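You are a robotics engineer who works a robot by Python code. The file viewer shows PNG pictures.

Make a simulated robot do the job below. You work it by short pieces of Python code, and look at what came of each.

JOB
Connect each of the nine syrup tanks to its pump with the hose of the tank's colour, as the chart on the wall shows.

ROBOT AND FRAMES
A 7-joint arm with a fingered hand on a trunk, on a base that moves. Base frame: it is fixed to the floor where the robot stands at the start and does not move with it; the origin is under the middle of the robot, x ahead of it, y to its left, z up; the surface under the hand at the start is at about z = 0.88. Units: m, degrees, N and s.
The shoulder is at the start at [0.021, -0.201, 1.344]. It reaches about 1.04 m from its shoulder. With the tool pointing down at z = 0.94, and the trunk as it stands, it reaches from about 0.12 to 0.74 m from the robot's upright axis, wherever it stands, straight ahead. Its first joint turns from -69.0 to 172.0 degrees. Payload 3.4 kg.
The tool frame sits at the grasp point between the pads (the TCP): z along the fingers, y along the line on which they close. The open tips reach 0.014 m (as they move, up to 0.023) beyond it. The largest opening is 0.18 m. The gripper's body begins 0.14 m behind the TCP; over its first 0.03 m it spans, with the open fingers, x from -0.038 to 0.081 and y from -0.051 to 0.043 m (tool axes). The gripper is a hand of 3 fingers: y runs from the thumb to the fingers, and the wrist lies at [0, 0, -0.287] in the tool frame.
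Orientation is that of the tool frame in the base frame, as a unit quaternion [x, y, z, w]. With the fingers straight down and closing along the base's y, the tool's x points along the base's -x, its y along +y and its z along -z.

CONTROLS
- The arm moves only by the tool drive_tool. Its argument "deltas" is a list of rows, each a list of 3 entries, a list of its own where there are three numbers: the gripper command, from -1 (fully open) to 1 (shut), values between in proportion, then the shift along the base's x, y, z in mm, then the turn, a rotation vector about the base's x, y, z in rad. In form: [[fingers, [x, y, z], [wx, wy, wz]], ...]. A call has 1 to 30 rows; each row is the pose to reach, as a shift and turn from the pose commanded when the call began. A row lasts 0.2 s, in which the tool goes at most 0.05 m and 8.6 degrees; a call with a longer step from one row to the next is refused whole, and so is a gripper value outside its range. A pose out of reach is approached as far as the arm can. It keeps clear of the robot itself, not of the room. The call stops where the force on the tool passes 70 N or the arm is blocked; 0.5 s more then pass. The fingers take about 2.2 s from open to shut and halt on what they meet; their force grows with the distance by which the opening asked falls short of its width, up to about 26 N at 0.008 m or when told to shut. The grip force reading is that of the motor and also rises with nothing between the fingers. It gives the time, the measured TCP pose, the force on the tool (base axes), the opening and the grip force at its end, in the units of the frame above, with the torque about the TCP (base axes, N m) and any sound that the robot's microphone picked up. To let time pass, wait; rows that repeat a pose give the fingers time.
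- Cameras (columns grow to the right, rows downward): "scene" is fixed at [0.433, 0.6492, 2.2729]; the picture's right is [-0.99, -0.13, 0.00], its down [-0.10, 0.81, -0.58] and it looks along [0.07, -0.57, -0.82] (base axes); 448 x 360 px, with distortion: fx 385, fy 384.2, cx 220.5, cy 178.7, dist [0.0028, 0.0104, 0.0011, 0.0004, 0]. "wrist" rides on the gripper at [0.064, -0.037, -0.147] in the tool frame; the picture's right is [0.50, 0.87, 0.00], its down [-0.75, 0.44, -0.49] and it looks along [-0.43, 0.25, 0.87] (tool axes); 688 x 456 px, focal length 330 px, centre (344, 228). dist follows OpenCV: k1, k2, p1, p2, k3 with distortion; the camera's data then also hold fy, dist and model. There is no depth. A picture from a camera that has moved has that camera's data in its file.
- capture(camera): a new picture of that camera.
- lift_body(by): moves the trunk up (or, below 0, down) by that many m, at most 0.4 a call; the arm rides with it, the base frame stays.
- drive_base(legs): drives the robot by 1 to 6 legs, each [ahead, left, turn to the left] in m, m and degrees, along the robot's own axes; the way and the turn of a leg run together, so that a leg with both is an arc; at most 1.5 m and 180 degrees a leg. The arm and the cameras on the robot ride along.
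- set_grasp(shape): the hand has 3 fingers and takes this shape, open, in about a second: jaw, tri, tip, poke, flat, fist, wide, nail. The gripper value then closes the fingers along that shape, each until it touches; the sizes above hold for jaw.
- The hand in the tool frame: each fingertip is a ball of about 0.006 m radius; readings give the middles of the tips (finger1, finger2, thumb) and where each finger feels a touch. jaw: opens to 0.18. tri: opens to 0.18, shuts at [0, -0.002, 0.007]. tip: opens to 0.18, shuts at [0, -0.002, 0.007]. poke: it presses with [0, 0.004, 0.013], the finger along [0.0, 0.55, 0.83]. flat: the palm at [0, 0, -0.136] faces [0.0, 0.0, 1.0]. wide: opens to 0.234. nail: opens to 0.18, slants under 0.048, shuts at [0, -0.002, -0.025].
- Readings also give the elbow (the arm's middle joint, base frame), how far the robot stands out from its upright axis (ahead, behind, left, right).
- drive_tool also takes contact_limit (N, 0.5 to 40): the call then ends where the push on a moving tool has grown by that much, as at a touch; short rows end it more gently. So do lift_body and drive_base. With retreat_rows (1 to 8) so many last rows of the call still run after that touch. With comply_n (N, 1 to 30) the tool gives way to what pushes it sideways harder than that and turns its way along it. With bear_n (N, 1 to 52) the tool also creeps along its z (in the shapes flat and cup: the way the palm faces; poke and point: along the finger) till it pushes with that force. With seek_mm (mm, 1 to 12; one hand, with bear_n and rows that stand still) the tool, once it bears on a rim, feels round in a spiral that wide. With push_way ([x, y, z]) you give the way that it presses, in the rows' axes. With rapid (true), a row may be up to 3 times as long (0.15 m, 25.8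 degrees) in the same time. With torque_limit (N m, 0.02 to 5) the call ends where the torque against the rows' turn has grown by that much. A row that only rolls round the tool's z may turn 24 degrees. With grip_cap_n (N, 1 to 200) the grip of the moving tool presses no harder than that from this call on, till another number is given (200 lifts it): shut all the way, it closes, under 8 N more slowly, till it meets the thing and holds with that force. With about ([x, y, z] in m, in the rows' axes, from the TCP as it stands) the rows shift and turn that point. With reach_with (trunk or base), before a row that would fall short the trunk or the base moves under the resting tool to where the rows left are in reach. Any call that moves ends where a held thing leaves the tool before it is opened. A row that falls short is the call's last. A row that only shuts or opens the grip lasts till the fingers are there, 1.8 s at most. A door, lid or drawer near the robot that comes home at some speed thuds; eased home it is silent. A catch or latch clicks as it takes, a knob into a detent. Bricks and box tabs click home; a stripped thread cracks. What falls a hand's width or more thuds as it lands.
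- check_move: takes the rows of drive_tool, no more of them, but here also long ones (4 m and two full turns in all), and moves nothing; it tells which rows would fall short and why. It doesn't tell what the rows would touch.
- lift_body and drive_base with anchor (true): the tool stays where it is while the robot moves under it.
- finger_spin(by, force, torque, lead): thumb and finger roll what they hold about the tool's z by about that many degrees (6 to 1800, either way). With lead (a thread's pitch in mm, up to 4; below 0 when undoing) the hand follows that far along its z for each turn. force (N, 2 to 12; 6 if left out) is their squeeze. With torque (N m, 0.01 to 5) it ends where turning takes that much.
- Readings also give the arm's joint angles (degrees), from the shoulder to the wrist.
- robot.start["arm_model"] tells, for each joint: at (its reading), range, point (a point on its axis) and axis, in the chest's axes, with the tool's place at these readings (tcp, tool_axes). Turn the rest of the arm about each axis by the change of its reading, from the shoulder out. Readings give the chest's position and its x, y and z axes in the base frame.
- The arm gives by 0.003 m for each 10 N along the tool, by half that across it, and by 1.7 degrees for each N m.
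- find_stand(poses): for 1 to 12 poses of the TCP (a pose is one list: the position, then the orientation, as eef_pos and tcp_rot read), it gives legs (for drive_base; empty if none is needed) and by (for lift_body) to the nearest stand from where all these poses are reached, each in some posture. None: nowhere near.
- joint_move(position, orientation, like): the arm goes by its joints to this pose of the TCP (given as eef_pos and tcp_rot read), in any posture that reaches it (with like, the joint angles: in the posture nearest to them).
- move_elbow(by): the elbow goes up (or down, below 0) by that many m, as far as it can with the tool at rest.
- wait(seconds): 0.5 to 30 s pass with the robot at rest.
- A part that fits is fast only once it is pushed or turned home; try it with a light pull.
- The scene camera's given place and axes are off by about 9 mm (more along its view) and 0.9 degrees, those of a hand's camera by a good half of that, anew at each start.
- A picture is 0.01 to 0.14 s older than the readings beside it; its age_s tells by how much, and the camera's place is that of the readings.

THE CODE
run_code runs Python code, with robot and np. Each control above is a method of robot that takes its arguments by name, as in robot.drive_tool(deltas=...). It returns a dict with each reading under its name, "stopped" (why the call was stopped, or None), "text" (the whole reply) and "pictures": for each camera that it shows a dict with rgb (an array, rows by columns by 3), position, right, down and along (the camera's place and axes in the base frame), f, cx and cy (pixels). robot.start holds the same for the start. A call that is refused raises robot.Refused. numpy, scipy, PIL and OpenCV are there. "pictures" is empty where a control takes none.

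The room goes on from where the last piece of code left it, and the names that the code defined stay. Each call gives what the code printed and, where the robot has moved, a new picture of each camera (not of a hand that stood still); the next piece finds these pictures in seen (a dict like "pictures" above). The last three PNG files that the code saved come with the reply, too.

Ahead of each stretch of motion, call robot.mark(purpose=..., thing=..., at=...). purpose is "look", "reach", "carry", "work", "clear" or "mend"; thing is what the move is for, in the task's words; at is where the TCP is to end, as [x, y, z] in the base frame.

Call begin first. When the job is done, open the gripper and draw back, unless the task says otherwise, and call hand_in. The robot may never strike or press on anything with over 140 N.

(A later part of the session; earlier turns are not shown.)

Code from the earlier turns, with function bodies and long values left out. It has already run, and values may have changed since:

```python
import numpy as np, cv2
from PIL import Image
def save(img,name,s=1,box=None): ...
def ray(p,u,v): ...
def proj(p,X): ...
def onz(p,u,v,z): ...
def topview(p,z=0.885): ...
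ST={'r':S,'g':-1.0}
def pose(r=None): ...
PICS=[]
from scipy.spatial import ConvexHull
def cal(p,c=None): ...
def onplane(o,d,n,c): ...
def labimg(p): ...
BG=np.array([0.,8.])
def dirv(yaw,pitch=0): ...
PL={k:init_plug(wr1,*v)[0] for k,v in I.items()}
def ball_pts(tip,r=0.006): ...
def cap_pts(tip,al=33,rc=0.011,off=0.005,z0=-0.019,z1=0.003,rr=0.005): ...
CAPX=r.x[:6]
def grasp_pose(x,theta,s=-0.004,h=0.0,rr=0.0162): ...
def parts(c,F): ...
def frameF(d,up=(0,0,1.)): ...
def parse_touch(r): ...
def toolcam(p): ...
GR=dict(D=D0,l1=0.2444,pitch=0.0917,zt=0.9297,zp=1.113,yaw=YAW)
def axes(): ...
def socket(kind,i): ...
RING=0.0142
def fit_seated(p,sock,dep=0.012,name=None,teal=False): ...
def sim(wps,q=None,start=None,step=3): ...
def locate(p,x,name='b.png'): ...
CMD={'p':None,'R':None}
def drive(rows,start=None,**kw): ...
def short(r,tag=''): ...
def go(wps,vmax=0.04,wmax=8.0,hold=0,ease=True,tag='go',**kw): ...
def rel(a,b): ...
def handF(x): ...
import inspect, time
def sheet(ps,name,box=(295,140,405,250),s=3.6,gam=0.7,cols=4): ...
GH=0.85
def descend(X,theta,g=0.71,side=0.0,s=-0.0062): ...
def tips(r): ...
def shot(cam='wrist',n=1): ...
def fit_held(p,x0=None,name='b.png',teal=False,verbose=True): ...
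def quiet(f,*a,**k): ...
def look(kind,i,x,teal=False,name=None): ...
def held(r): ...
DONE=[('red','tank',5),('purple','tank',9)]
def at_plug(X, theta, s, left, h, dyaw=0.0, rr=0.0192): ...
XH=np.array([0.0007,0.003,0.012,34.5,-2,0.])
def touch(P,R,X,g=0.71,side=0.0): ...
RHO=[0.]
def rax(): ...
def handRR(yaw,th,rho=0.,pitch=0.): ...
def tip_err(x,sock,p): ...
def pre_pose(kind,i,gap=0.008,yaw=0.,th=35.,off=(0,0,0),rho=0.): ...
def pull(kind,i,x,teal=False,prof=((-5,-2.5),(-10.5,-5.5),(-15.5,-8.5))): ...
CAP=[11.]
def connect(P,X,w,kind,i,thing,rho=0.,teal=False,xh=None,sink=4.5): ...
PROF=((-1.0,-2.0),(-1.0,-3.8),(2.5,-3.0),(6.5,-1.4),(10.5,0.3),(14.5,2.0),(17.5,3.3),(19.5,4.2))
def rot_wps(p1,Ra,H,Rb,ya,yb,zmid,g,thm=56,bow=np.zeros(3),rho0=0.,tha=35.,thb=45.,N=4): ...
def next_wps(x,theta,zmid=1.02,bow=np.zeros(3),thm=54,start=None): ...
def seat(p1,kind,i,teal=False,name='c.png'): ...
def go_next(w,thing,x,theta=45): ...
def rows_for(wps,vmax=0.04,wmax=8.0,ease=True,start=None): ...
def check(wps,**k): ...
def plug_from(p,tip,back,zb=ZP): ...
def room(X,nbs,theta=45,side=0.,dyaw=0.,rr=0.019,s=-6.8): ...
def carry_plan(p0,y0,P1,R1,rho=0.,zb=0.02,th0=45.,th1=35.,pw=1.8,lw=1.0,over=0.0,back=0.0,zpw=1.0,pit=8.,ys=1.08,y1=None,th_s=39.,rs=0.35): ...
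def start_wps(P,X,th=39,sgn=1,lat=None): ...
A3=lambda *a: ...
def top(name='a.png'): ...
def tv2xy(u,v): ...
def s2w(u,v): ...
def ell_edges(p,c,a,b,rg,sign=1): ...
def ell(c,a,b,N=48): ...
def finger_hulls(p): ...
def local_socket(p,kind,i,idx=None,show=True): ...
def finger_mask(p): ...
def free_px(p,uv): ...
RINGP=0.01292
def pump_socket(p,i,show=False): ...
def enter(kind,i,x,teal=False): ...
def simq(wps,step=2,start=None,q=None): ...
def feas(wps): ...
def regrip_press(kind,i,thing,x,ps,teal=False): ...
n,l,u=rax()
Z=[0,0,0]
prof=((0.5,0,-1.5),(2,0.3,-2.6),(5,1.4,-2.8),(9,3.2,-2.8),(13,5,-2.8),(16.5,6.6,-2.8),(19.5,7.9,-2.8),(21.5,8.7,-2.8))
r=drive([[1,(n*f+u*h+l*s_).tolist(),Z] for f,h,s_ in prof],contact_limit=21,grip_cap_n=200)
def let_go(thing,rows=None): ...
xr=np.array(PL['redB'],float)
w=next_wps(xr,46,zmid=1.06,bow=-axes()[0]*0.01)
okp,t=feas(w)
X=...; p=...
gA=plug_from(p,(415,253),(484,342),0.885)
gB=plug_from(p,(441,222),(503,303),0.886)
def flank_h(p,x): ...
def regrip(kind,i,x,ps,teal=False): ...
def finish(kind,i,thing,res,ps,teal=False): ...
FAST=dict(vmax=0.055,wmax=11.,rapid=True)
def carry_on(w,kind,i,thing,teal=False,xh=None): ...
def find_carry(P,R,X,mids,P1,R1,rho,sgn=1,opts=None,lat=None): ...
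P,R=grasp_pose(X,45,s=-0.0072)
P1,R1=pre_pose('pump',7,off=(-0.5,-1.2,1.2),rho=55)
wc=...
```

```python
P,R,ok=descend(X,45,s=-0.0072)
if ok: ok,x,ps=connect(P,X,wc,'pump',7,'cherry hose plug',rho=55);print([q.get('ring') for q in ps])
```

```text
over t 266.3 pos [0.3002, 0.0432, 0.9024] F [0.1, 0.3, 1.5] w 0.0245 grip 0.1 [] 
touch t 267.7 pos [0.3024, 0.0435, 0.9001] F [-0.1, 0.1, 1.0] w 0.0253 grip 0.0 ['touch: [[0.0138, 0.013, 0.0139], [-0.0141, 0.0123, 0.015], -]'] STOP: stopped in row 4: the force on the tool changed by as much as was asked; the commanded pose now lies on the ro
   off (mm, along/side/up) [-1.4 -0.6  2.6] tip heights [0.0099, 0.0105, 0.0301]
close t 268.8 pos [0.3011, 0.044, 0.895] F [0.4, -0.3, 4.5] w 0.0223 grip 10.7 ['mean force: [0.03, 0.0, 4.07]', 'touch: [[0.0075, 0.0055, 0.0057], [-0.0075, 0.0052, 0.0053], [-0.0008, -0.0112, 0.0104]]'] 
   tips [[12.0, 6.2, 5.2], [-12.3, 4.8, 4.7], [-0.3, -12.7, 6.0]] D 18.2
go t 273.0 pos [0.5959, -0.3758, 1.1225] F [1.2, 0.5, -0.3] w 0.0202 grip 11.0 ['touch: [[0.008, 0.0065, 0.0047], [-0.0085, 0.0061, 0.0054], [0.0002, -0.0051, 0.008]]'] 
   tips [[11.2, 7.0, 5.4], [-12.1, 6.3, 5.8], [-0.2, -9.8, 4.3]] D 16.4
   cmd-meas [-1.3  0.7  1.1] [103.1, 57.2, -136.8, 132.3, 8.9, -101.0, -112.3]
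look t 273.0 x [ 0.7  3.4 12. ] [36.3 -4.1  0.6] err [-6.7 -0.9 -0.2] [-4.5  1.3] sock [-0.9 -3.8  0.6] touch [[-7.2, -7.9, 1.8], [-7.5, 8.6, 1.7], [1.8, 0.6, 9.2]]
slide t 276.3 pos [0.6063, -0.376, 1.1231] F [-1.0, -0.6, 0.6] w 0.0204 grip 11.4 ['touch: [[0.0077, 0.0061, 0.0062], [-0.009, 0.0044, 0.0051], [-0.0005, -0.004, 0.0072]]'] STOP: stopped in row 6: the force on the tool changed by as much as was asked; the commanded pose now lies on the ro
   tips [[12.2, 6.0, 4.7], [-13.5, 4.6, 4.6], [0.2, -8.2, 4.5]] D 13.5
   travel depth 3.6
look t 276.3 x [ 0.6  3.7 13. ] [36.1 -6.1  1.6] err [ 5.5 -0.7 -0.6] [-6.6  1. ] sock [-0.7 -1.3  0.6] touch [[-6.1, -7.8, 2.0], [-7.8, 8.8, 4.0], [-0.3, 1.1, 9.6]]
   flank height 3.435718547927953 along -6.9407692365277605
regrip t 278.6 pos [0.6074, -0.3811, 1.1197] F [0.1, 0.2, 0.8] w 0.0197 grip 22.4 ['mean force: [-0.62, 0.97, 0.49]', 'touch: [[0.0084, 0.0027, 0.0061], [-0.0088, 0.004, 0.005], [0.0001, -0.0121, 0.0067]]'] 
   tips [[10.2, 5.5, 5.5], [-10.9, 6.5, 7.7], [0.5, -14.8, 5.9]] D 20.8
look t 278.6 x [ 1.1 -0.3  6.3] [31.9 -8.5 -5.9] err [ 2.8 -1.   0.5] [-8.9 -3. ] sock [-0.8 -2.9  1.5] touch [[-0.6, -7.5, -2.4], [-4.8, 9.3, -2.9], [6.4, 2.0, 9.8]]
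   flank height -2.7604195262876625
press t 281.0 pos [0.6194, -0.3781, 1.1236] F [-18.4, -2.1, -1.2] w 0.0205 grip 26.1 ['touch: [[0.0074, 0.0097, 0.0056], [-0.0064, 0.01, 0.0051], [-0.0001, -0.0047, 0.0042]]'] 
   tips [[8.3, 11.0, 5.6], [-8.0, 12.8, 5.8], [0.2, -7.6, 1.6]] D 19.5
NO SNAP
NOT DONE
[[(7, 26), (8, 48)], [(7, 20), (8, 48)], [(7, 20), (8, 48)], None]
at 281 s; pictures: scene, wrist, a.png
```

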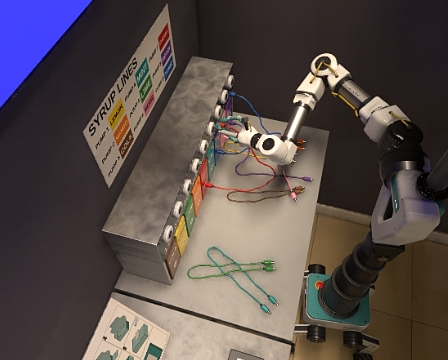

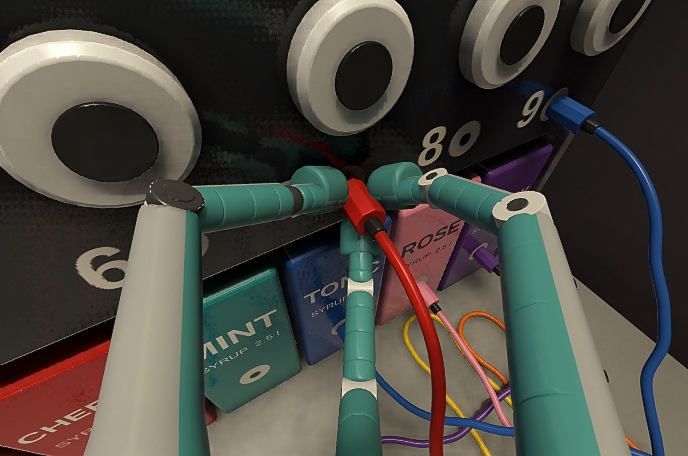

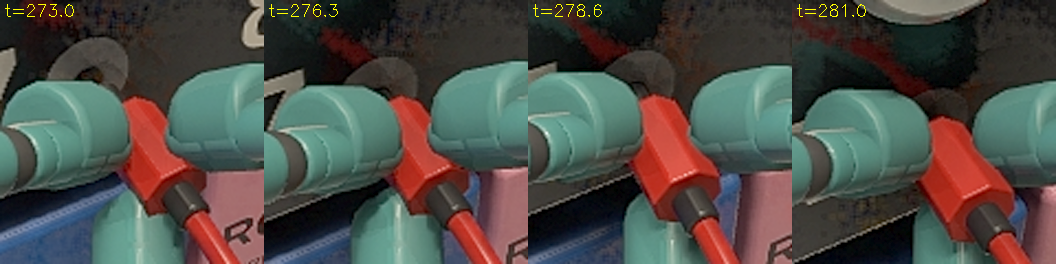

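```python
n,l,u=rax();print(np.array(ST['r']['ft_force'])@np.stack([n,l,u],1),ST['r']['moment'])
p,sk,x,e,a=look('pump',7,np.r_[0,0.007,0.003,33,-4,0],name='b.png');fit_seated(p,sk,0.008)
for t_ in parse_touch(ST['r']): print('touch to face',GR['D']-(p['pos']+p['R']@np.array(t_))@n)
```

```text
[-17.9606  -1.6069  -4.387 ] [-0.01, 0.04, -0.13]
look t 281.0 x [1.3 7.3 2.5] [28.3 -2.7 -9.6] err [ 7.8 -0.9 -1.7] [-3.1 -7.4] sock [-0.4 -2.5  1. ] touch [[1.9, -6.0, -3.6], [0.7, 7.7, -3.6], [7.1, 1.7, 9.8]]
hand fit [  0.0019   0.0069   0.001   28.3362  -2.6555 -10.196 ] sd [0.0003 0.0002 0.0009 0.5221 0.3499 1.466 ] n [84, 26, 70, 0] rms 0.40 tip [ 0.0031 -0.0059  0.0247]
pin depth 9.7 mm (14 = home), miss [ 0.3  2.3 -1.3]
touch to face 0.018241280878790067
touch to face 0.018750249250092832
touch to face 0.010941409795176438
at 281 s; pictures: b.png
```

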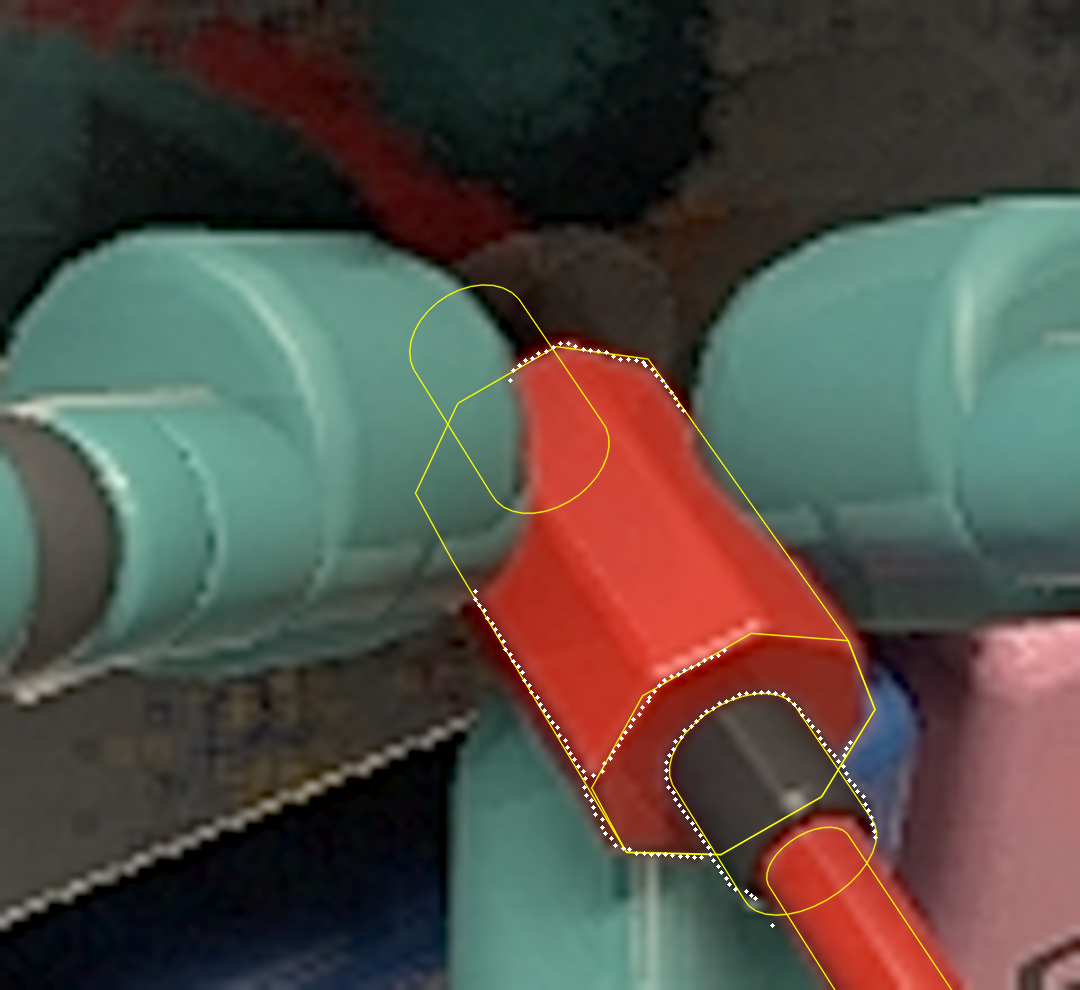

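```python
r=drive([[1,(n*f+u*k+l*s_).tolist(),Z] for f,k,s_ in ((0.3,-2.5,-0.4),(1.5,-4.3,-0.7),(3,-4.8,-0.7),(4.5,-4.8,-0.7))],contact_limit=12);short(r,'press');tips(r);print(np.array(r['ft_force'])@np.stack([n,l,u],1))
if 'snap' in r['text']: p,sk,x,e=pull('pump',7,np.r_[0,0.002,0.005,35,0,0],prof=((-5,-1.5),(-11,-4),(-16,-6)))
else: p,sk,x,e,a=look('pump',7,np.r_[0,0.007,0.003,33,-4,0],name='b.png')
```

```text
press t 282.2 pos [0.6254, -0.3814, 1.1233] F [-16.5, 1.6, -0.4] w 0.021 grip 25.8 ['touch: [[0.0068, 0.011, 0.0065], [-0.0047, 0.0109, 0.0057], [-0.0003, -0.0043, 0.0049]]', 'heard: snap'] 
   tips [[9.1, 12.6, 6.9], [-8.1, 12.3, 6.7], [-0.2, -6.9, 1.2]] D 19.3
[-16.5667  -0.0145  -0.718 ]
pull t 283.2 pos [0.6212, -0.3826, 1.1201] F [8.4, 3.2, 3.4] w 0.0216 grip 25.9 ['touch: [[0.0071, 0.0046, 0.0063], [-0.005, 0.0065, 0.0047], [-0.0002, -0.0099, 0.0047]]'] 
look t 283.2 x [1.2 3.9 3. ] [24.7  0.7 -4.5] err [12.2  0.8 -6. ] [ 0.4 -9.7] sock [-0.7 -1.3  2.1] touch [[2.6, -5.9, -2.0], [0.5, 6.2, -3.1], [7.3, 1.3, 11.8]]
   pull 7.9 N, depth 12.2
at 283 s; pictures: scene, wrist
```

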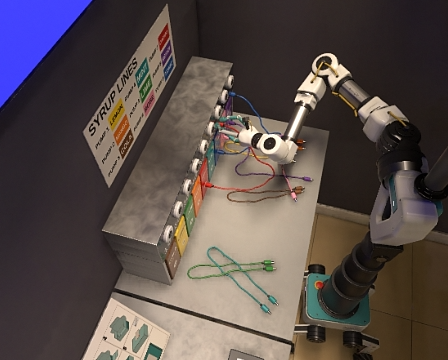

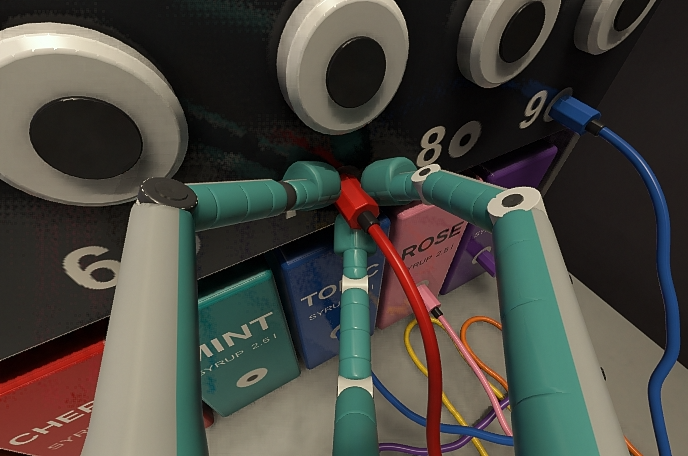

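```python
DONE.append(('red','pump',7))
src=inspect.getsource(finish).replace("prof=[(0.8,0),(2.5,0.4),(5.5,1.4),(9.5,3.0),(13.5,4.7),(17,6.1),(19.5,7.2),(21,7.8)]","ex=float(np.clip(6.0-e[0],0,3));prof=[(f+ex*min(1,(j+1)/2),k) for j,(f,k) in enumerate([(0.8,0),(2.5,0.1),(5.5,0.7),(9.5,1.7),(13.5,2.8),(17,3.8),(19.5,4.4),(21,4.8)])]").replace("if e[0]<5.5:","if np.array(ST['r']['ft_force'])@n>-2.5:").replace("((2,-0.5),(4,-0.8))","((2,-0.5),(4,-0.8),(5.5,-0.8))").replace("contact_limit=5);short(r,'on')","contact_limit=4.5);short(r,'on')")
open('fin.py','w').write(src);exec(compile(src,'fin.py','exec'))
src=inspect.getsource(regrip).replace("[0,0.0002,0.0095]","[0,0.0003,0.0115]");open('reg.py','w').write(src);exec(compile(src,'reg.py','exec'))
w=next_wps(gB,50,zmid=1.06,bow=-axes()[0]*0.02);sim(w);okp,t=feas(w);print(t)
if okp:
    p1=let_go('cherry hose plug',[(0.8,0,0),(0.77,-4,0),(0.72,-12,2),(0.69,-22,12),(0.69,-34,28)]);seat(p1,'pump',7)
    p,X=go_next(w,'lime hose plug',gB)
```

```text
26 rows; ik err 0.000; wrist-rack 0.134; elbow-wall 0.262; wrist-wall 0.609; elbow-rack 0.252; joint margin 0 end q [  87.   -1. -106.   74.  128.  -91.   63.]
every row is in reach
let go t 286.2 pos [0.585, -0.3586, 1.1349] F [0.3, -1.2, -0.4] w 0.0293 grip 0.1 [] 
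go t 292.1 pos [0.3876, 0.1143, 0.9394] F [0.2, 0.3, -0.3] w 0.0267 grip 0.0 [] 
[92.1, -4.1, -113.4, 73.4, 135.0, -86.6, 59.5] [0.4032, -0.1443, 1.3262]
plug [  0.3681   0.0968 189.6432] moved [-0.8  2.2  2.2] rms 0.51 frac 0.87
at 292 s; pictures: scene, wrist, c.png, b.png
```

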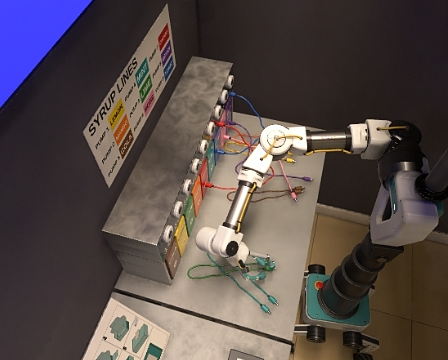

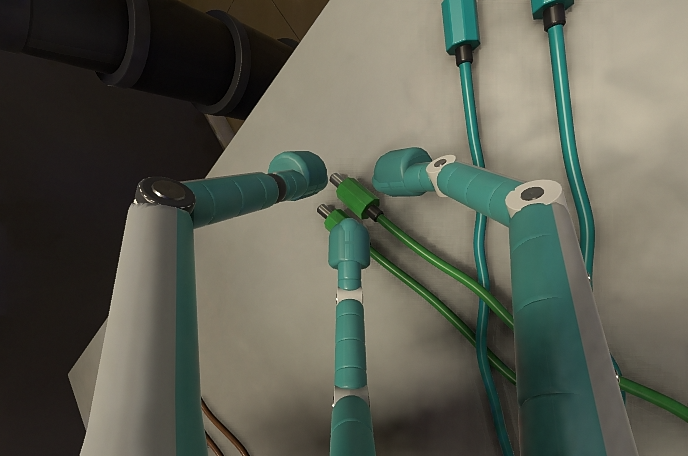

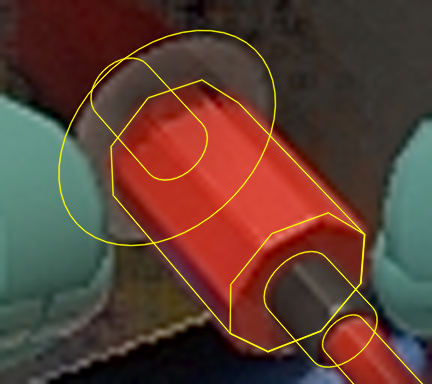

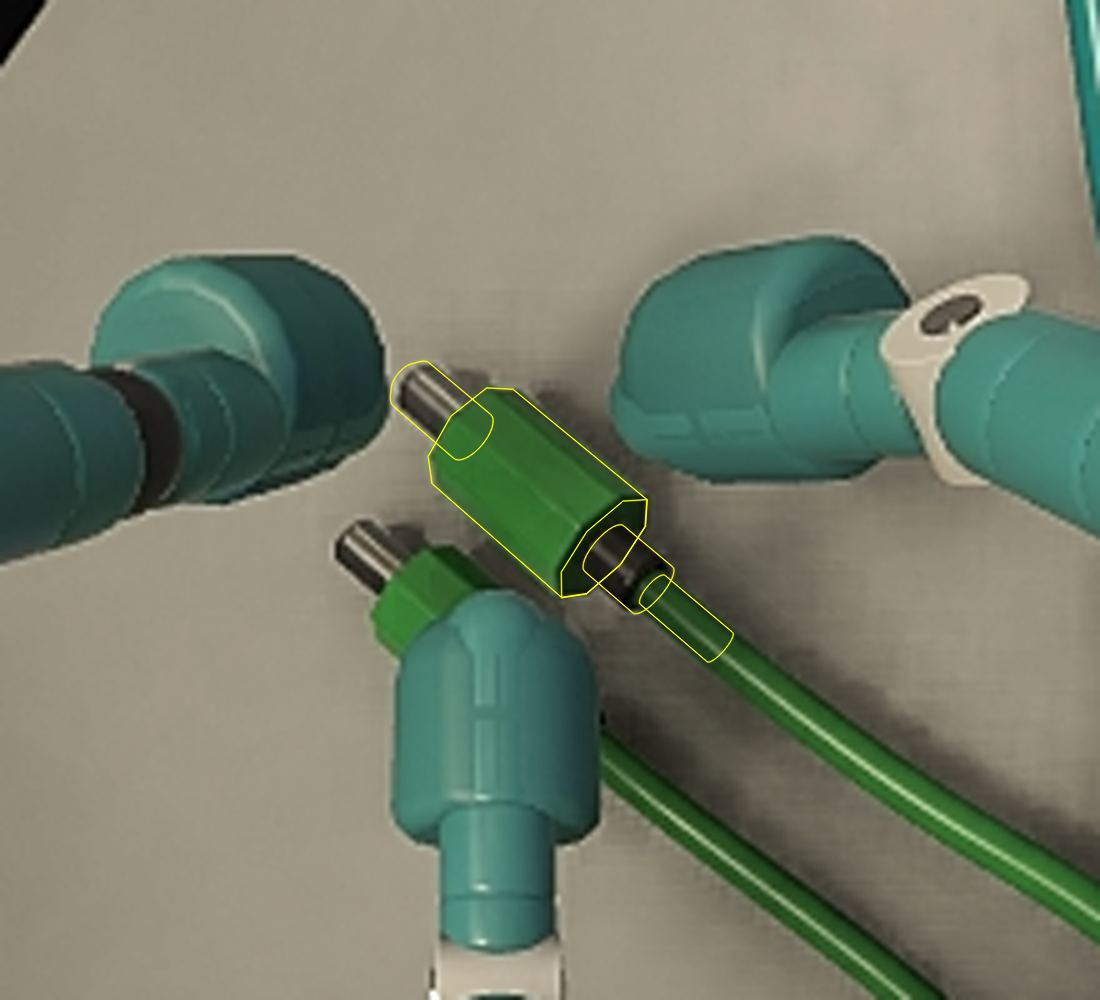

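```python
gA=plug_from(p,(319,208),(450,319),0.883);print(gA,rel(X,gA))
for uv in ((468,90),(478,170),(480,240),(482,300)): print(rel(X,np.r_[onz(cal(p),*uv,0.882)[:2],0]))
lat=rel(X,gA)[1]/2
w=[(*at_plug(X,48,-27,lat-16.7,29),0.7),(*at_plug(X,46,-23.5,lat-16.7,12),0.7),(*at_plug(X,46,-22,-29,11.3),0.7)]
sim(w)
robot.mark(purpose='reach',thing='lime hose plug',at=grasp_pose(X,46)[0].tolist())
r=go(w,vmax=0.008,contact_limit=4)
p=shot(n=2);F=frameF(dirv(X[2]));X1=locate(p,np.r_[X[:2]-F[:2,1]*0.021,X[2]-3]);print(rel(X,X1))
```

```text
[  0.3768   0.0731 191.2341] [-4.7 24.8  0. ]
[-21.8 -89.8   0. ]
[-53.2 -57.8   0. ]
[-78.3 -27.1   0. ]
[-100.7   -0.1    0. ]
3 rows; ik err 0.000; wrist-rack 0.130; elbow-wall 0.645; wrist-wall 0.933; elbow-rack 0.278; joint margin 13 end q [  85.  -10. -114.   61.  134.  -92.   54.]
go t 295.2 pos [0.3833, 0.1283, 0.9029] F [0.4, -0.4, -0.1] w 0.0266 grip 0.1 [] 
plug [  0.362    0.1185 185.1943] moved [-2.6  1.  -1.4] rms 0.57 frac 0.63
[  2.4 -22.4   0. ]
at 295 s; pictures: scene, wrist, b.png
```

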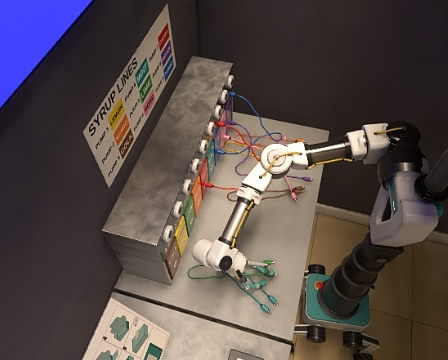

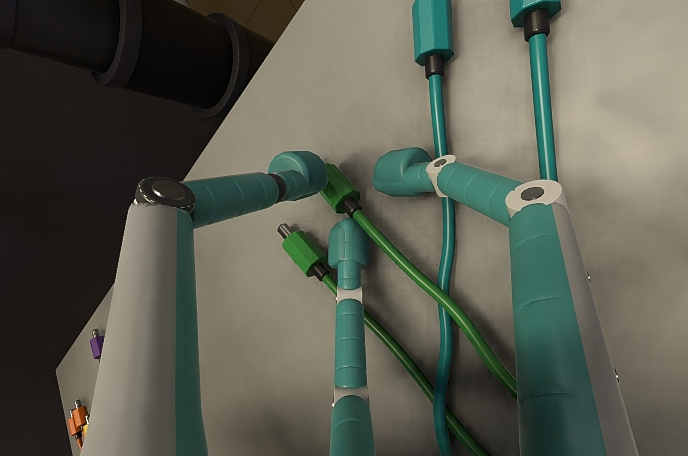

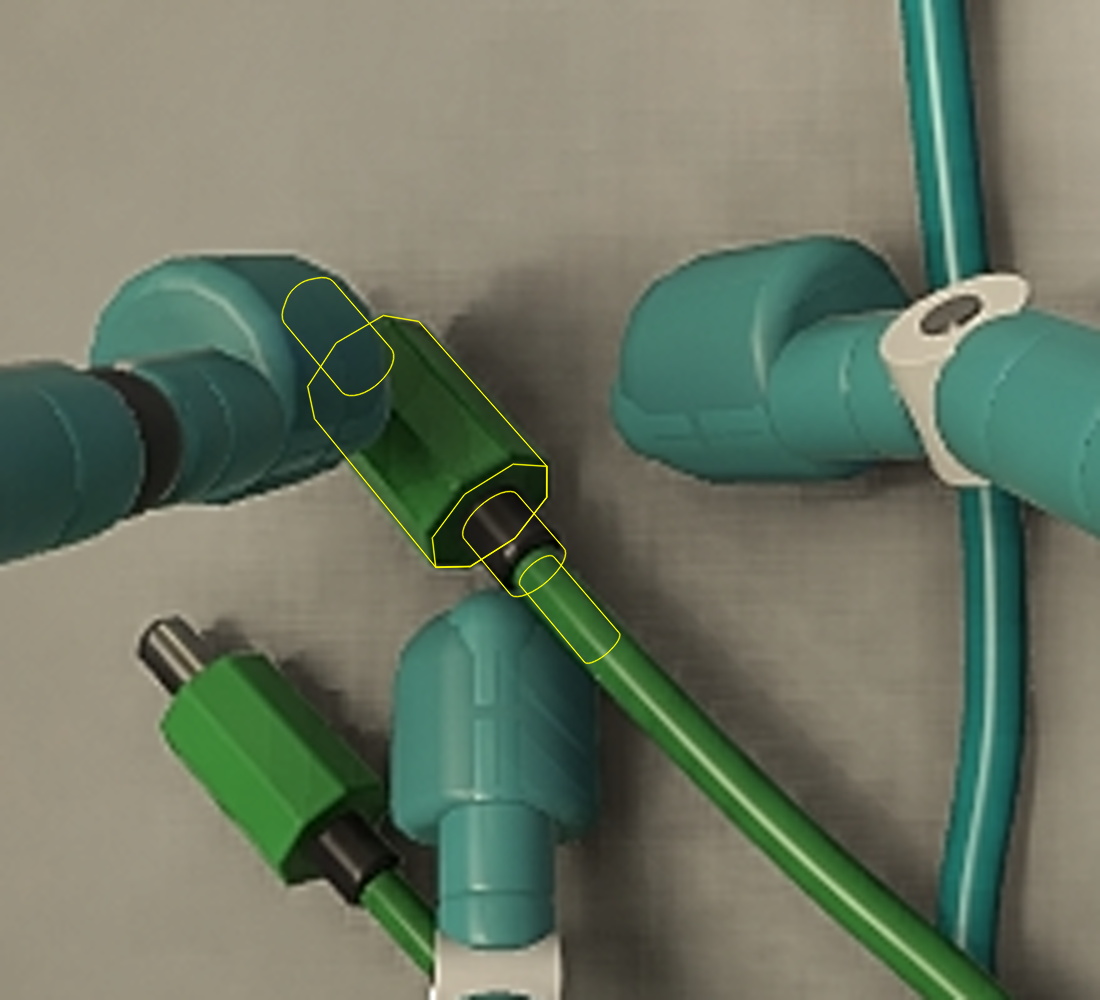

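```python
X=X1.copy();print(room(X,[gA]))
P,R=grasp_pose(X,45,s=-0.0072);P1,R1=pre_pose('tank',3,off=(-0.3,-1.0,1.8),rho=18)
wc=find_carry(P,R,X,[(0.385,0.088,0.955,220,0,4),(0.44,0.03,0.963,266,0,6),(0.52,-0.02,0.96,316,8,6),(0.585,-0.024,0.952,345,16,3)],P1,R1,18,lat=np.zeros(3),opts=[(1,0),(0.5,0),(0,0),(0,0.02),(-0.8,0.02),(-1.5,0.03)])
if wc:
    F=frameF(dirv(X[2]))
    r=go([(P-F[:,0]*0.013+[0,0,0.006],R,0.7),(P+[0,0,0.006],R,0.71)],vmax=0.008,tag='over')
    if touch(P,R,X): ok,x,ps=connect(P,X,wc,'tank',3,'lime hose plug',rho=18)
```

```text
[np.float64(2.9)]
feasible -0.8 0.02 18 rows
24 rows; ik err 0.000; wrist-rack 0.128; elbow-wall 0.572; wrist-wall 0.810; elbow-rack 0.259; joint margin 0 end q [ 103.   -0. -147.  109.   39.  -79.  -47.]
over t 296.5 pos [0.3688, 0.1199, 0.9027] F [0.3, -0.3, 0.4] w 0.0245 grip 0.0 [] 
touch t 298.0 pos [0.3694, 0.1188, 0.8984] F [0.3, 0.1, 2.1] w 0.0242 grip 0.1 ['touch: [[0.014, 0.0117, 0.0148], [-0.0149, 0.012, 0.0151], -]'] STOP: stopped in row 5: the force on the tool changed by as much as was asked; the commanded pose now lies on the ro
   off (mm, along/side/up) [-1.   0.3  0.9] tip heights [0.0086, 0.0082, 0.028]
close t 299.1 pos [0.3699, 0.1188, 0.8962] F [-0.3, -0.7, 4.3] w 0.0209 grip 11.1 ['mean force: [0.02, -0.09, 4.17]', 'touch: [[0.0089, 0.0053, 0.0061], [-0.0087, 0.0053, 0.0063], [-0.0005, -0.0097, 0.0093]]'] 
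   tips [[11.9, 5.3, 6.1], [-12.3, 5.1, 6.0], [-0.1, -11.2, 4.6]] D 16.4
go t 303.3 pos [0.6439, -0.0229, 0.9471] F [0.2, 0.6, -0.5] w 0.0165 grip 10.2 ['touch: [[0.008, 0.0057, 0.005], [-0.0087, 0.0069, 0.0065], [-0.0004, -0.0043, 0.0075]]'] 
   tips [[11.9, 7.7, 5.1], [-13.1, 5.8, 6.4], [-0.1, -8.5, 5.3]] D 15.2
   cmd-meas [-2.   0.8  1.6] [96.0, 6.6, -137.9, 108.7, 34.5, -86.0, -56.4]
look t 303.3 x [ 0.7  4.1 11.8] [30.6 -3.9  6.2] err [-7.7 -0.8 -2.5] [-3.8 -4.8] sock [-0.2 -1.5 -0.9] touch [[-6.1, -7.7, 2.0], [-6.6, 9.0, 0.2], [0.5, 1.1, 9.4]]
shift t 305.7 pos [0.6459, -0.0209, 0.9514] F [-0.2, 0.4, 0.2] w 0.0177 grip 10.8 ['touch: [[0.0082, 0.0055, 0.0063], [-0.008, 0.0051, 0.0047], [-0.0001, -0.0024, 0.0054]]'] 
look t 305.7 x [ 1.7  4.9 11. ] [ 25.4   0.3 -10.9] err [-6.3  0.6 -0.7] [  0.4 -10. ] sock [-0.5 -1.4  0.2] touch [[-4.5, -6.4, 1.5], [-5.7, 9.8, 2.6], [-1.9, 1.9, 9.0]]
slide t 307.8 pos [0.6453, -0.021, 0.9522] F [-0.4, 0.5, -0.4] w 0.0143 grip 0.1 [] STOP: stopped in row 2: the held thing left the tool; the commanded pose is now the measured one
   tips [[11.3, 5.2, 6.9], [-11.0, 6.8, 6.9], [-0.6, -13.4, 6.3]] D 19.4
   travel depth -6.9
NOT HELD
NOT DONE
at 308 s; pictures: scene, wrist, a.png
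```

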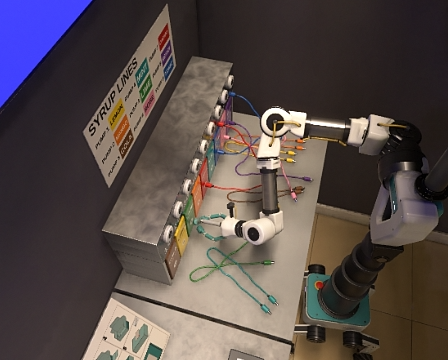

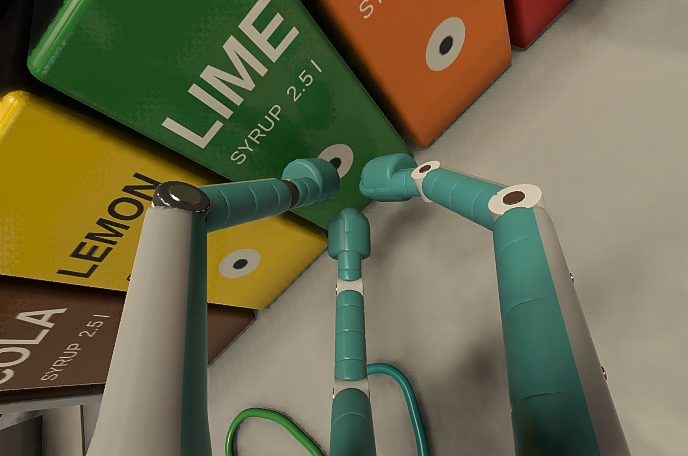

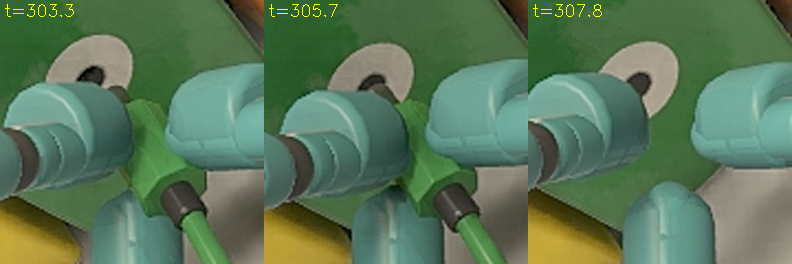

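```python
pS=shot('scene',4);tv=topview(pS);save(tv,'a.png',2.0,box=(400,230,1000,700))
sheet([PICS[j] for j in range(len(PICS)) if PICS[j].get('cam')=='wrist' and 303<PICS[j]['r']['time']<306],'b.png',box=(200,100,560,456),s=1.6,cols=2,gam=0.8)
```

```text
at 310 s; pictures: a.png, b.png
```

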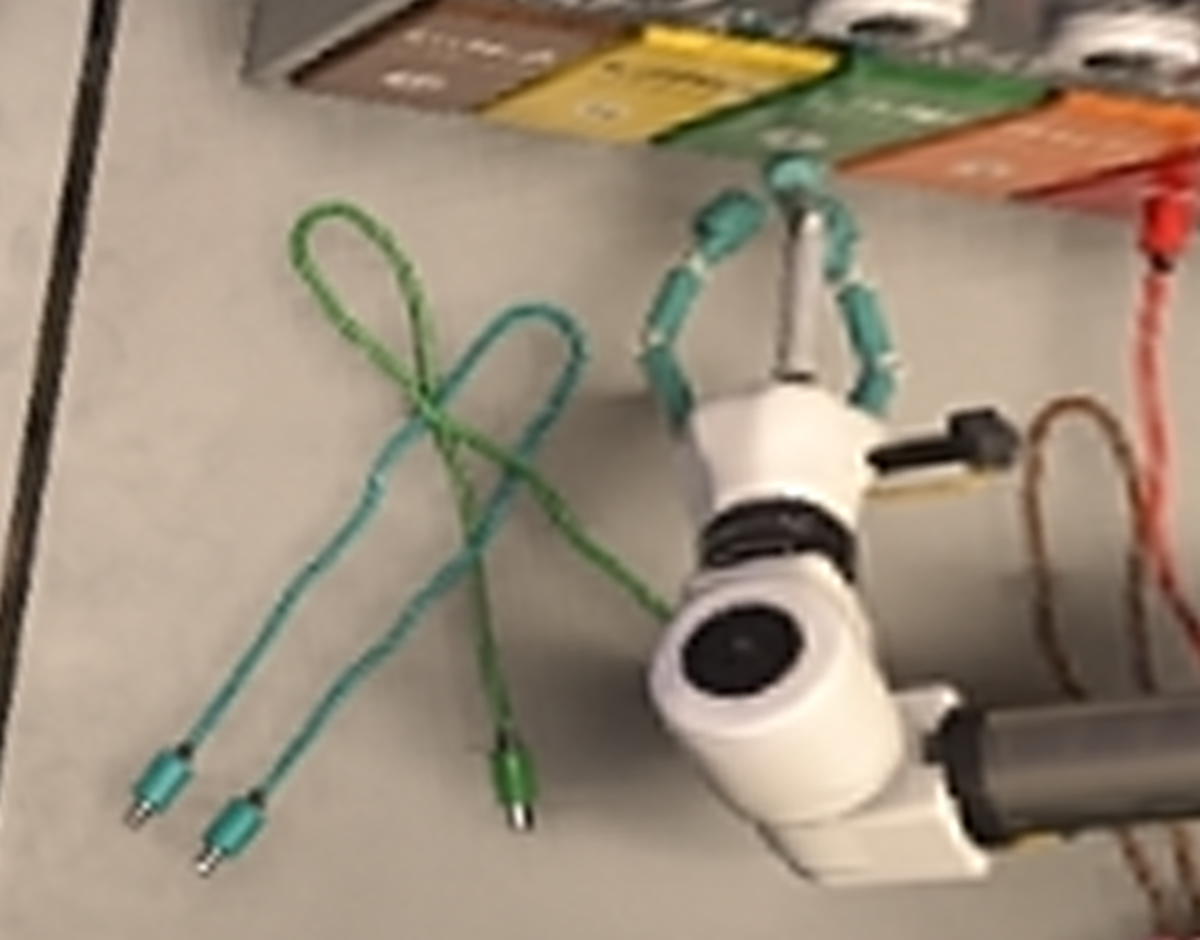

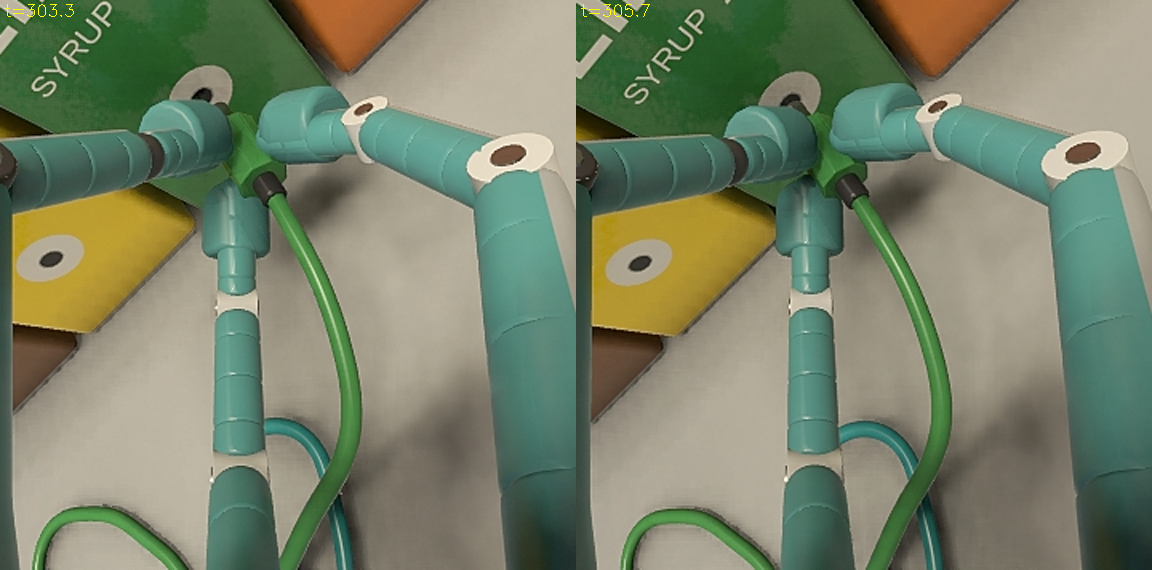

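```python
LOC=parts(np.zeros(3),np.eye(3))
def cproj(pc,X):
    c=(X-pc[0])@pc[1];return c[:,:2]/c[:,2:3]*pc[2]+pc[3]
def camt(q): return (np.array(q['position']),np.stack([q['right'],q['down'],q['along']],1),q['f'],np.array([q['cx'],q['cy']]))
def hull_eq(uv): return ConvexHull(uv).equations
def sdq(eq,q): return (q@eq[:,:2].T+eq[:,2]).max(1)
def hsamp(uv,V,step):
    h=ConvexHull(uv).vertices;a=h;b=np.roll(h,-1);e=uv[b]-uv[a];L=np.linalg.norm(e,axis=1)+1e-9;cs=np.r_[0,np.cumsum(L)];s=np.arange(step/2,cs[-1],step);k=np.searchsorted(cs,s)-1;t=((s-cs[k])/L[k])[:,None]
    return V[a[k]]*(1-t)+V[b[k]]*t,np.stack([e[k,1],-e[k,0]],1)/L[k,None]
def bil(img,uv):
    u=uv.reshape(-1,uv.shape[-2],2).astype(np.float32);return cv2.remap(img,u[...,0],u[...,1],cv2.INTER_LINEAR,borderMode=cv2.BORDER_REPLICATE).reshape(*uv.shape[:-1],-1)
def peak(g,tc,gw,hw=3,fr=0.5):
    kk=gw.argmax(1);gm=g[np.arange(len(g)),kk];w=np.clip(g-fr*gm[:,None],0,None)*(np.abs(np.arange(g.shape[1])[None]-kk[:,None])<=hw)+1e-12
    return (w*tc).sum(1)/w.sum(1),gm
def gn(f,x,h,it=4,fs=0.7):
    for _ in range(it):
        r=f(x);J=np.stack([(f(x+np.eye(len(x))[k]*h[k])-r)/h[k] for k in range(len(x))],1);w=1/np.sqrt(1+(r/fs)**2)
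        x=x-np.linalg.solve(J.T@(J*w[:,None])+np.diag(1e-9/np.array(h)**2),J.T@(w*r))
    return x,f(x)
def hF(x):
    t,a,b=np.radians(x[3:6]);s,c=np.sin(t),np.cos(t);ca,sa,cb,sb=np.cos(a),np.sin(a),np.cos(b),np.sin(b)
    return np.array([[0,-1,0],[-s,0,-c],[c,0,-s]])@np.array([[ca,-sa*cb,sa*sb],[sa,ca*cb,-ca*sb],[0,sb,cb]])
def model(pc,x,caps,step,pin=True,cm=1.0):
    F=hF(x);UV={k:cproj(pc,x[:3]+V@F.T) for k,V in LOC.items()};EQ={k:hull_eq(UV[k]) for k in('body','col','hose')};out=[]
    for j,(k,occ) in enumerate((('body',['col','hose']),('rear',['col','hose']),('col',['hose']),('pin',['body']))):
        if k=='pin' and not pin: continue
        P,nn=hsamp(UV[k],LOC[k],step);q=cproj(pc,x[:3]+P@F.T);ok=np.ones(len(q),bool)
        for o in occ: ok&=sdq(EQ[o],q)>1.2
        if k=='rear': ok&=sdq(EQ['body'],q)<-1.0
        for c in caps: ok&=sdq(c,q)>cm
        out.append((P[ok],nn[ok],q[ok],np.full(ok.sum(),j)))
    return [np.concatenate(a) for a in zip(*out)]
def fast_fit(p,x0,teal=False,pin=True,span=10):
    t=parse_touch(p['r']);tp=p['tips'];tcq=toolcam(p);pc=camt(tcq);lab=labimg(p);x0=np.array(x0,float)
    xm=(tp[0,0]+tp[1,0])/2
    if t[0] is not None and t[1] is not None: xm=(xm+(t[0][0]+t[1][0])/2)/2
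    caps=[hull_eq(cproj(pc,np.vstack([cap_pts(tp[i],*CAPX),ball_pts(tp[i])]))) for i in (0,2)]
    o=np.array([280,125]);roi=cv2.GaussianBlur(lab[125:275,280:430],(0,0),0.8);gx=cv2.Sobel(roi,cv2.CV_32F,1,0,ksize=3)/8;gy=cv2.Sobel(roi,cv2.CV_32F,0,1,ksize=3)/8
    sh=np.stack(np.meshgrid(*[np.arange(-span,span+1,1)]*2),-1).reshape(-1,2);best=[]
    for dt,ro in ((0,0),(-6,0),(6,0),(0,-15),(0,15)):
        x=np.r_[xm,x0[1:3],x0[3]+dt,-2.5,ro];P,nn,q,kd=model(pc,x,caps,2.2,False,1.5);ij=np.clip(np.round(q-o).astype(int)[None]+sh[:,None],0,149);ix=ij[...,1]*150+ij[...,0]
        v=gx.reshape(-1,3)[ix]*nn[None,:,0:1].astype(np.float32)+gy.reshape(-1,3)[ix]*nn[None,:,1:2].astype(np.float32)
        s=np.minimum((v*v).sum(2),16)**0.25;s=s.mean(1);k=s.argmax();rear=x[:3]-hF(x)[:,0]*0.013;uv=cproj(pc,rear[None])[0]+sh[k]
        x[:3]+=onplane(*ray(tcq,*uv),[1,0,0],rear[0])-rear;best.append((s[k],x))
    x=max(best,key=lambda a:a[0])[1];xs=x.copy();sig=np.array([0.0008,0.003,0.003,8,3,10])
    fm=((lab[...,1]<-4)&(lab[...,2]<-lab[...,1]*0.45+1)).astype(np.float32)
    for rg in (3,2.5,2,1.5):
        P,nn,q,kd=model(pc,x,caps,0.9,pin,2.5 if teal else 1.0);ts=np.arange(-rg-1,rg+1.01,0.25);tc=ts[2:-2];pr=bil(lab,q[:,None]+ts[None,:,None]*nn[:,None])
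        df=pr[:,4:]-pr[:,:-4];g=np.linalg.norm(df*[1,.8,.8],axis=2);ch=np.linalg.norm(pr[...,1:],axis=2)
        g=np.where((kd==1)[:,None],g*(df[...,0]>-0.3),g);g=np.where((kd==2)[:,None],g*((df[...,0]>0)|(ch[:,4:]>ch[:,:-4]+2)),g)
        tt,gm=peak(g,tc,g*np.exp(-0.5*(tc/(rg*0.9))**2));ok=(gm>np.where(kd==1,1.5,3))&(np.abs(tt)<rg-0.2)
        if not teal: ok&=bil(fm,(q+(tt[:,None]-1.5)*nn)[None])[0,:,0]<0.3
        e=(q+tt[:,None]*nn)[ok];Pk=P[ok];nk=nn[ok]
        x,r=gn(lambda x:np.r_[((cproj(pc,x[:3]+Pk@hF(x).T)-e)*nk).sum(1)/0.8,(x-xs)/sig],x,[1e-5]*3+[0.02]*3,it=3)
    p['edges']=e;p['fit']=(int(ok.sum()),round(0.8*float(np.sqrt(np.mean(r[:-6]**2))),2));p['xraw']=x.copy();F0=hF(np.r_[x[:5],0]);v=x[:3]-pc[0];v/=np.linalg.norm(v);A=[1/0.0016];b=[0]
    if t[2] is not None: A.append(v@F0[:,2]/0.0008);b.append(((np.array(t[2])-x[:3])@F0[:,2]-0.0087)/0.0008)
    if t[0] is not None and t[1] is not None: A.append(v@F0[:,1]/0.0005);b.append((((np.array(t[0])+t[1]+tp[0]+tp[1])/4-x[:3])@F0[:,1])/0.0005)
    x=x.copy();x[:3]+=v*np.clip(np.dot(A,b)/np.dot(A,A),-0.004,0.004);return x
def fast_socket(p,kind,i):
    n,l=axes();pc=camt(cal(p));B=np.stack([n,l,[0,0,1.]],1);lab=labimg(p);v=np.array([-0.0008,-0.0015,0]);rad=RING if kind=='tank' else RINGP
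    js=[j for j in range(max(1,i-2),min(9,i+1)+1) if (socket(kind,j)-pc[0])@pc[1][:,2]>0.04];Pw=np.stack([ell(socket(kind,j),rad,rad) for j in js]);wt=np.repeat([1 if j==i else 0.45 for j in js],48);own=np.repeat([j==i for j in js],48)
    for rg in (7,4,2.5,2):
        uv=cproj(pc,(Pw+B@v).reshape(-1,3)).reshape(len(js),48,2);tn=np.roll(uv,-1,1)-np.roll(uv,1,1);nr=np.stack([tn[...,1],-tn[...,0]],-1);nr/=np.linalg.norm(nr,axis=2)[...,None]
        nr*=np.sign(((uv-uv.mean(1,keepdims=True))*nr).sum((1,2)))[:,None,None];uv=uv.reshape(-1,2);nr=nr.reshape(-1,2)
        ts=np.arange(-rg-1,rg+1.01,0.25);tc=ts[2:-2];pr=bil(lab,uv[:,None]+ts[None,:,None]*nr[:,None])
        wh=pr[...,0]*0.6-np.linalg.norm(pr[...,1:]-BG,axis=2) if kind=='tank' else pr[...,0]
        g=wh[:,:-4]-wh[:,4:];tt,gm=peak(g,tc,g,4,0.4);e=uv+tt[:,None]*nr;ins=bil(lab,(e-1.8*nr)[None])[0];ou=bil(lab,(e+1.8*nr)[None])[0]
        ok=(gm>(2.5 if kind=='tank' else 2))&(np.abs(tt)<rg-0.1)&free_px(p,uv)&free_px(p,e)&(e[:,0]>3)&(e[:,0]<684)&(e[:,1]>3)&(e[:,1]<452)
        ok&=(np.linalg.norm(ins[:,1:]-BG,axis=1)<16) if kind=='tank' else ((np.linalg.norm(ins[:,1:]-[1,5],axis=1)<9)&(ins[:,0]<ou[:,0]+32)&(ou[:,1]>-7))
        if ok.sum()<8: p['ring']=(0,0);return socket(kind,i)+B@np.array([-0.0008,-0.0015,0])
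        Pk=Pw.reshape(-1,3)[ok];ek=e[ok];nk=nr[ok];wk=wt[ok];d0=0.2 if kind=='tank' else 0
        for _ in range(2):
            r0=((cproj(pc,Pk+B@v)-ek)*nk).sum(1)-d0;wc_=wk/np.sqrt(1+(r0/(0.25*rg))**2)
            v,r=gn(lambda v:np.r_[(((cproj(pc,Pk+B@v)-ek)*nk).sum(1)-d0)*wc_,(v[0]+0.0009)/0.0005,v[1:]/0.01],v,[1e-5]*3,it=1,fs=1.0)
    p['ring']=(int((ok&own).sum()),int((ok&~own).sum()));return socket(kind,i)+B@v
print(np.abs(hF(np.r_[0,0,0,33,-4,12.])-handF(np.r_[0,0,0,33,-4,12.])).max())
tests=[(120.4,'tank',9,0),(143.9,'tank',9,0),(149.3,'tank',9,0),(171.8,'tank',7,0),(182.2,'tank',7,20),(186.0,'tank',7,20),(208.6,'tank',8,20),(211.5,'tank',8,20),(234.6,'pump',9,60),(273.0,'pump',7,55),(276.3,'pump',7,55),(303.3,'tank',3,18),(305.7,'tank',3,18)]
for tm,kind,i,rho in tests:
    q=[z for z in PICS if z.get('cam')=='wrist' and abs(z['r']['time']-tm)<0.05][0];RHO[0]=rho
    for k in('lab','fmask'): q.pop(k,None)
    t0=time.time();s1=fast_socket(q,kind,i);x1=fast_fit(q,XH);t1=time.time();s0=quiet(local_socket,q,kind,i);x0=quiet(fit_held,q,XH,name=None);t2=time.time()
    print(tm,'%.2f/%.2f'%(t1-t0,t2-t1),*[a.round(1) for a in tip_err(x1,s1,q)],x1[5].round(0),'old',*[a.round(1) for a in tip_err(x0,s0,q)],x0[5].round(0),q['fit'])
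t0=time.time();q=shot();print('capture',time.time()-t0)
```

```text
1.1102230246251565e-16
120.4 0.18/0.93 [-9.6 -0.5 -4.5] [-4.2 -2.2] 1.0 old [-9.2 -0.3 -4.8] [-4.1 -2.2] 1.0 (167, 0.34)
143.9 0.16/0.91 [-6.7  2.2  0.8] [-1.5 -1.6] 2.0 old [-6.7  2.5  0.3] [-1.2 -2.2] -0.0 (158, 0.44)
149.3 0.13/0.82 [ 7.3 -0.1  2.2] [-0.3  3.4] -0.0 old [7.5 0.2 1.2] [-0.1  2.1] -0.0 (148, 0.44)
171.8 0.14/0.92 [-8.9  0.2  2.6] [-3.5  8.5] -2.0 old [-9.4 -0.   3. ] [-3.5  8.4] -4.0 (136, 0.38)
182.2 0.15/0.85 [-9.6 -2.8  1.2] [-4.1  0.5] -20.0 old [-9.5 -2.9  1.2] [-4.2  0.7] -1.0 (163, 0.44)
186.0 0.14/0.89 [-6.9  0.2 -1.4] [-5.4 -1.9] 0.0 old [-6.7  0.3 -1.3] [-5.3 -2. ] -18.0 (164, 0.42)
208.6 0.15/0.85 [-5.8  0.6 -0. ] [-3.2  0. ] 4.0 old [-5.9  0.5  0.1] [-3.3  0.1] 4.0 (144, 0.48)
211.5 0.14/0.77 [ 6.9 -1.4 -0.2] [-2.9  1.7] -4.0 old [ 6.6 -0.9  1.3] [-1.9  3. ] 2.0 (142, 0.58)
234.6 0.15/0.78 [-7.3 -1.3 -0.3] [-5.5 -0.5] -2.0 old [-7.3 -0.8  0.3] [-4.7  0.2] -3.0 (143, 0.4)
273.0 0.14/0.78 [-6.6 -0.9 -0.2] [-4.6  1.5] 1.0 old [-6.7 -0.9 -0.2] [-4.5  1.3] 1.0 (163, 0.45)
276.3 0.15/0.76 [ 5.6 -0.7 -0.6] [-6.7  1.1] 1.0 old [ 5.5 -0.7 -0.5] [-6.5  1.1] 2.0 (160, 0.43)
303.3 0.16/0.90 [-7.7 -0.5 -2.7] [-3.5 -5.2] -15.0 old [-7.7 -0.8 -2.5] [-3.8 -4.8] 6.0 (170, 0.51)
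305.7 0.15/0.74 [-5.3 -1.4  2.9] [-5.   0.2] -10.0 old [-5.5 -1.4  3.2] [-4.9  0.3] -1.0 (170, 0.49)
capture 1.3953325748443604
at 310 s; pictures: none, as the robot has not moved
```

```python
def draw_fit(p,x,box=(305,140,400,240),s=5.5):
    pc=toolcam(p);box=np.array(box);big=cv2.resize(p['rgb'][box[1]:box[3],box[0]:box[2]],None,fx=s,fy=s,interpolation=cv2.INTER_CUBIC);big=(255*(big/255.)**0.7).astype(np.uint8)
    if x is not None:
        for V in parts(x[:3],handF(x)).values():
            uv=(proj(pc,V)-box[:2]+.5)*s-.5;cv2.polylines(big,[np.round(uv[ConvexHull(uv).vertices]*16).astype(np.int32)],True,(255,255,0),1,cv2.LINE_AA,4)
    return big
q1,q2=[[z for z in PICS if z.get('cam')=='wrist' and abs(z['r']['time']-tm)<0.05][0] for tm in (303.3,305.7)]
xa=fast_fit(q1,XH);xb_=fast_fit(q2,XH);print(xa,xb_)
Image.fromarray(np.hstack([draw_fit(q1,q1['xraw']),draw_fit(q2,q2['xraw']),draw_fit(q2,np.r_[0.0017,0.0049,0.011,25.4,0.3,-10.9])])).save('a.png')
for q,xx in ((q1,xa),(q2,xb_)): print(((np.array(parse_touch(q['r']))-xx[:3])@handF(np.r_[xx[:5],0])*1000).round(1))
```

```text
[  0.0007   0.004    0.0113  30.1045  -3.6256 -14.8044] [ 0.0012  0.0055  0.012  35.666  -5.0709 -9.5793]
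[[-5.9 -7.7  1.7]
 [-6.2  9.  -0.1]
 [ 0.8  1.1  9.1]]
[[-4.1 -7.4  3.3]
 [-6.5  8.6  4.6]
 [-0.9  1.2 10.3]]
at 310 s; pictures: a.png
```

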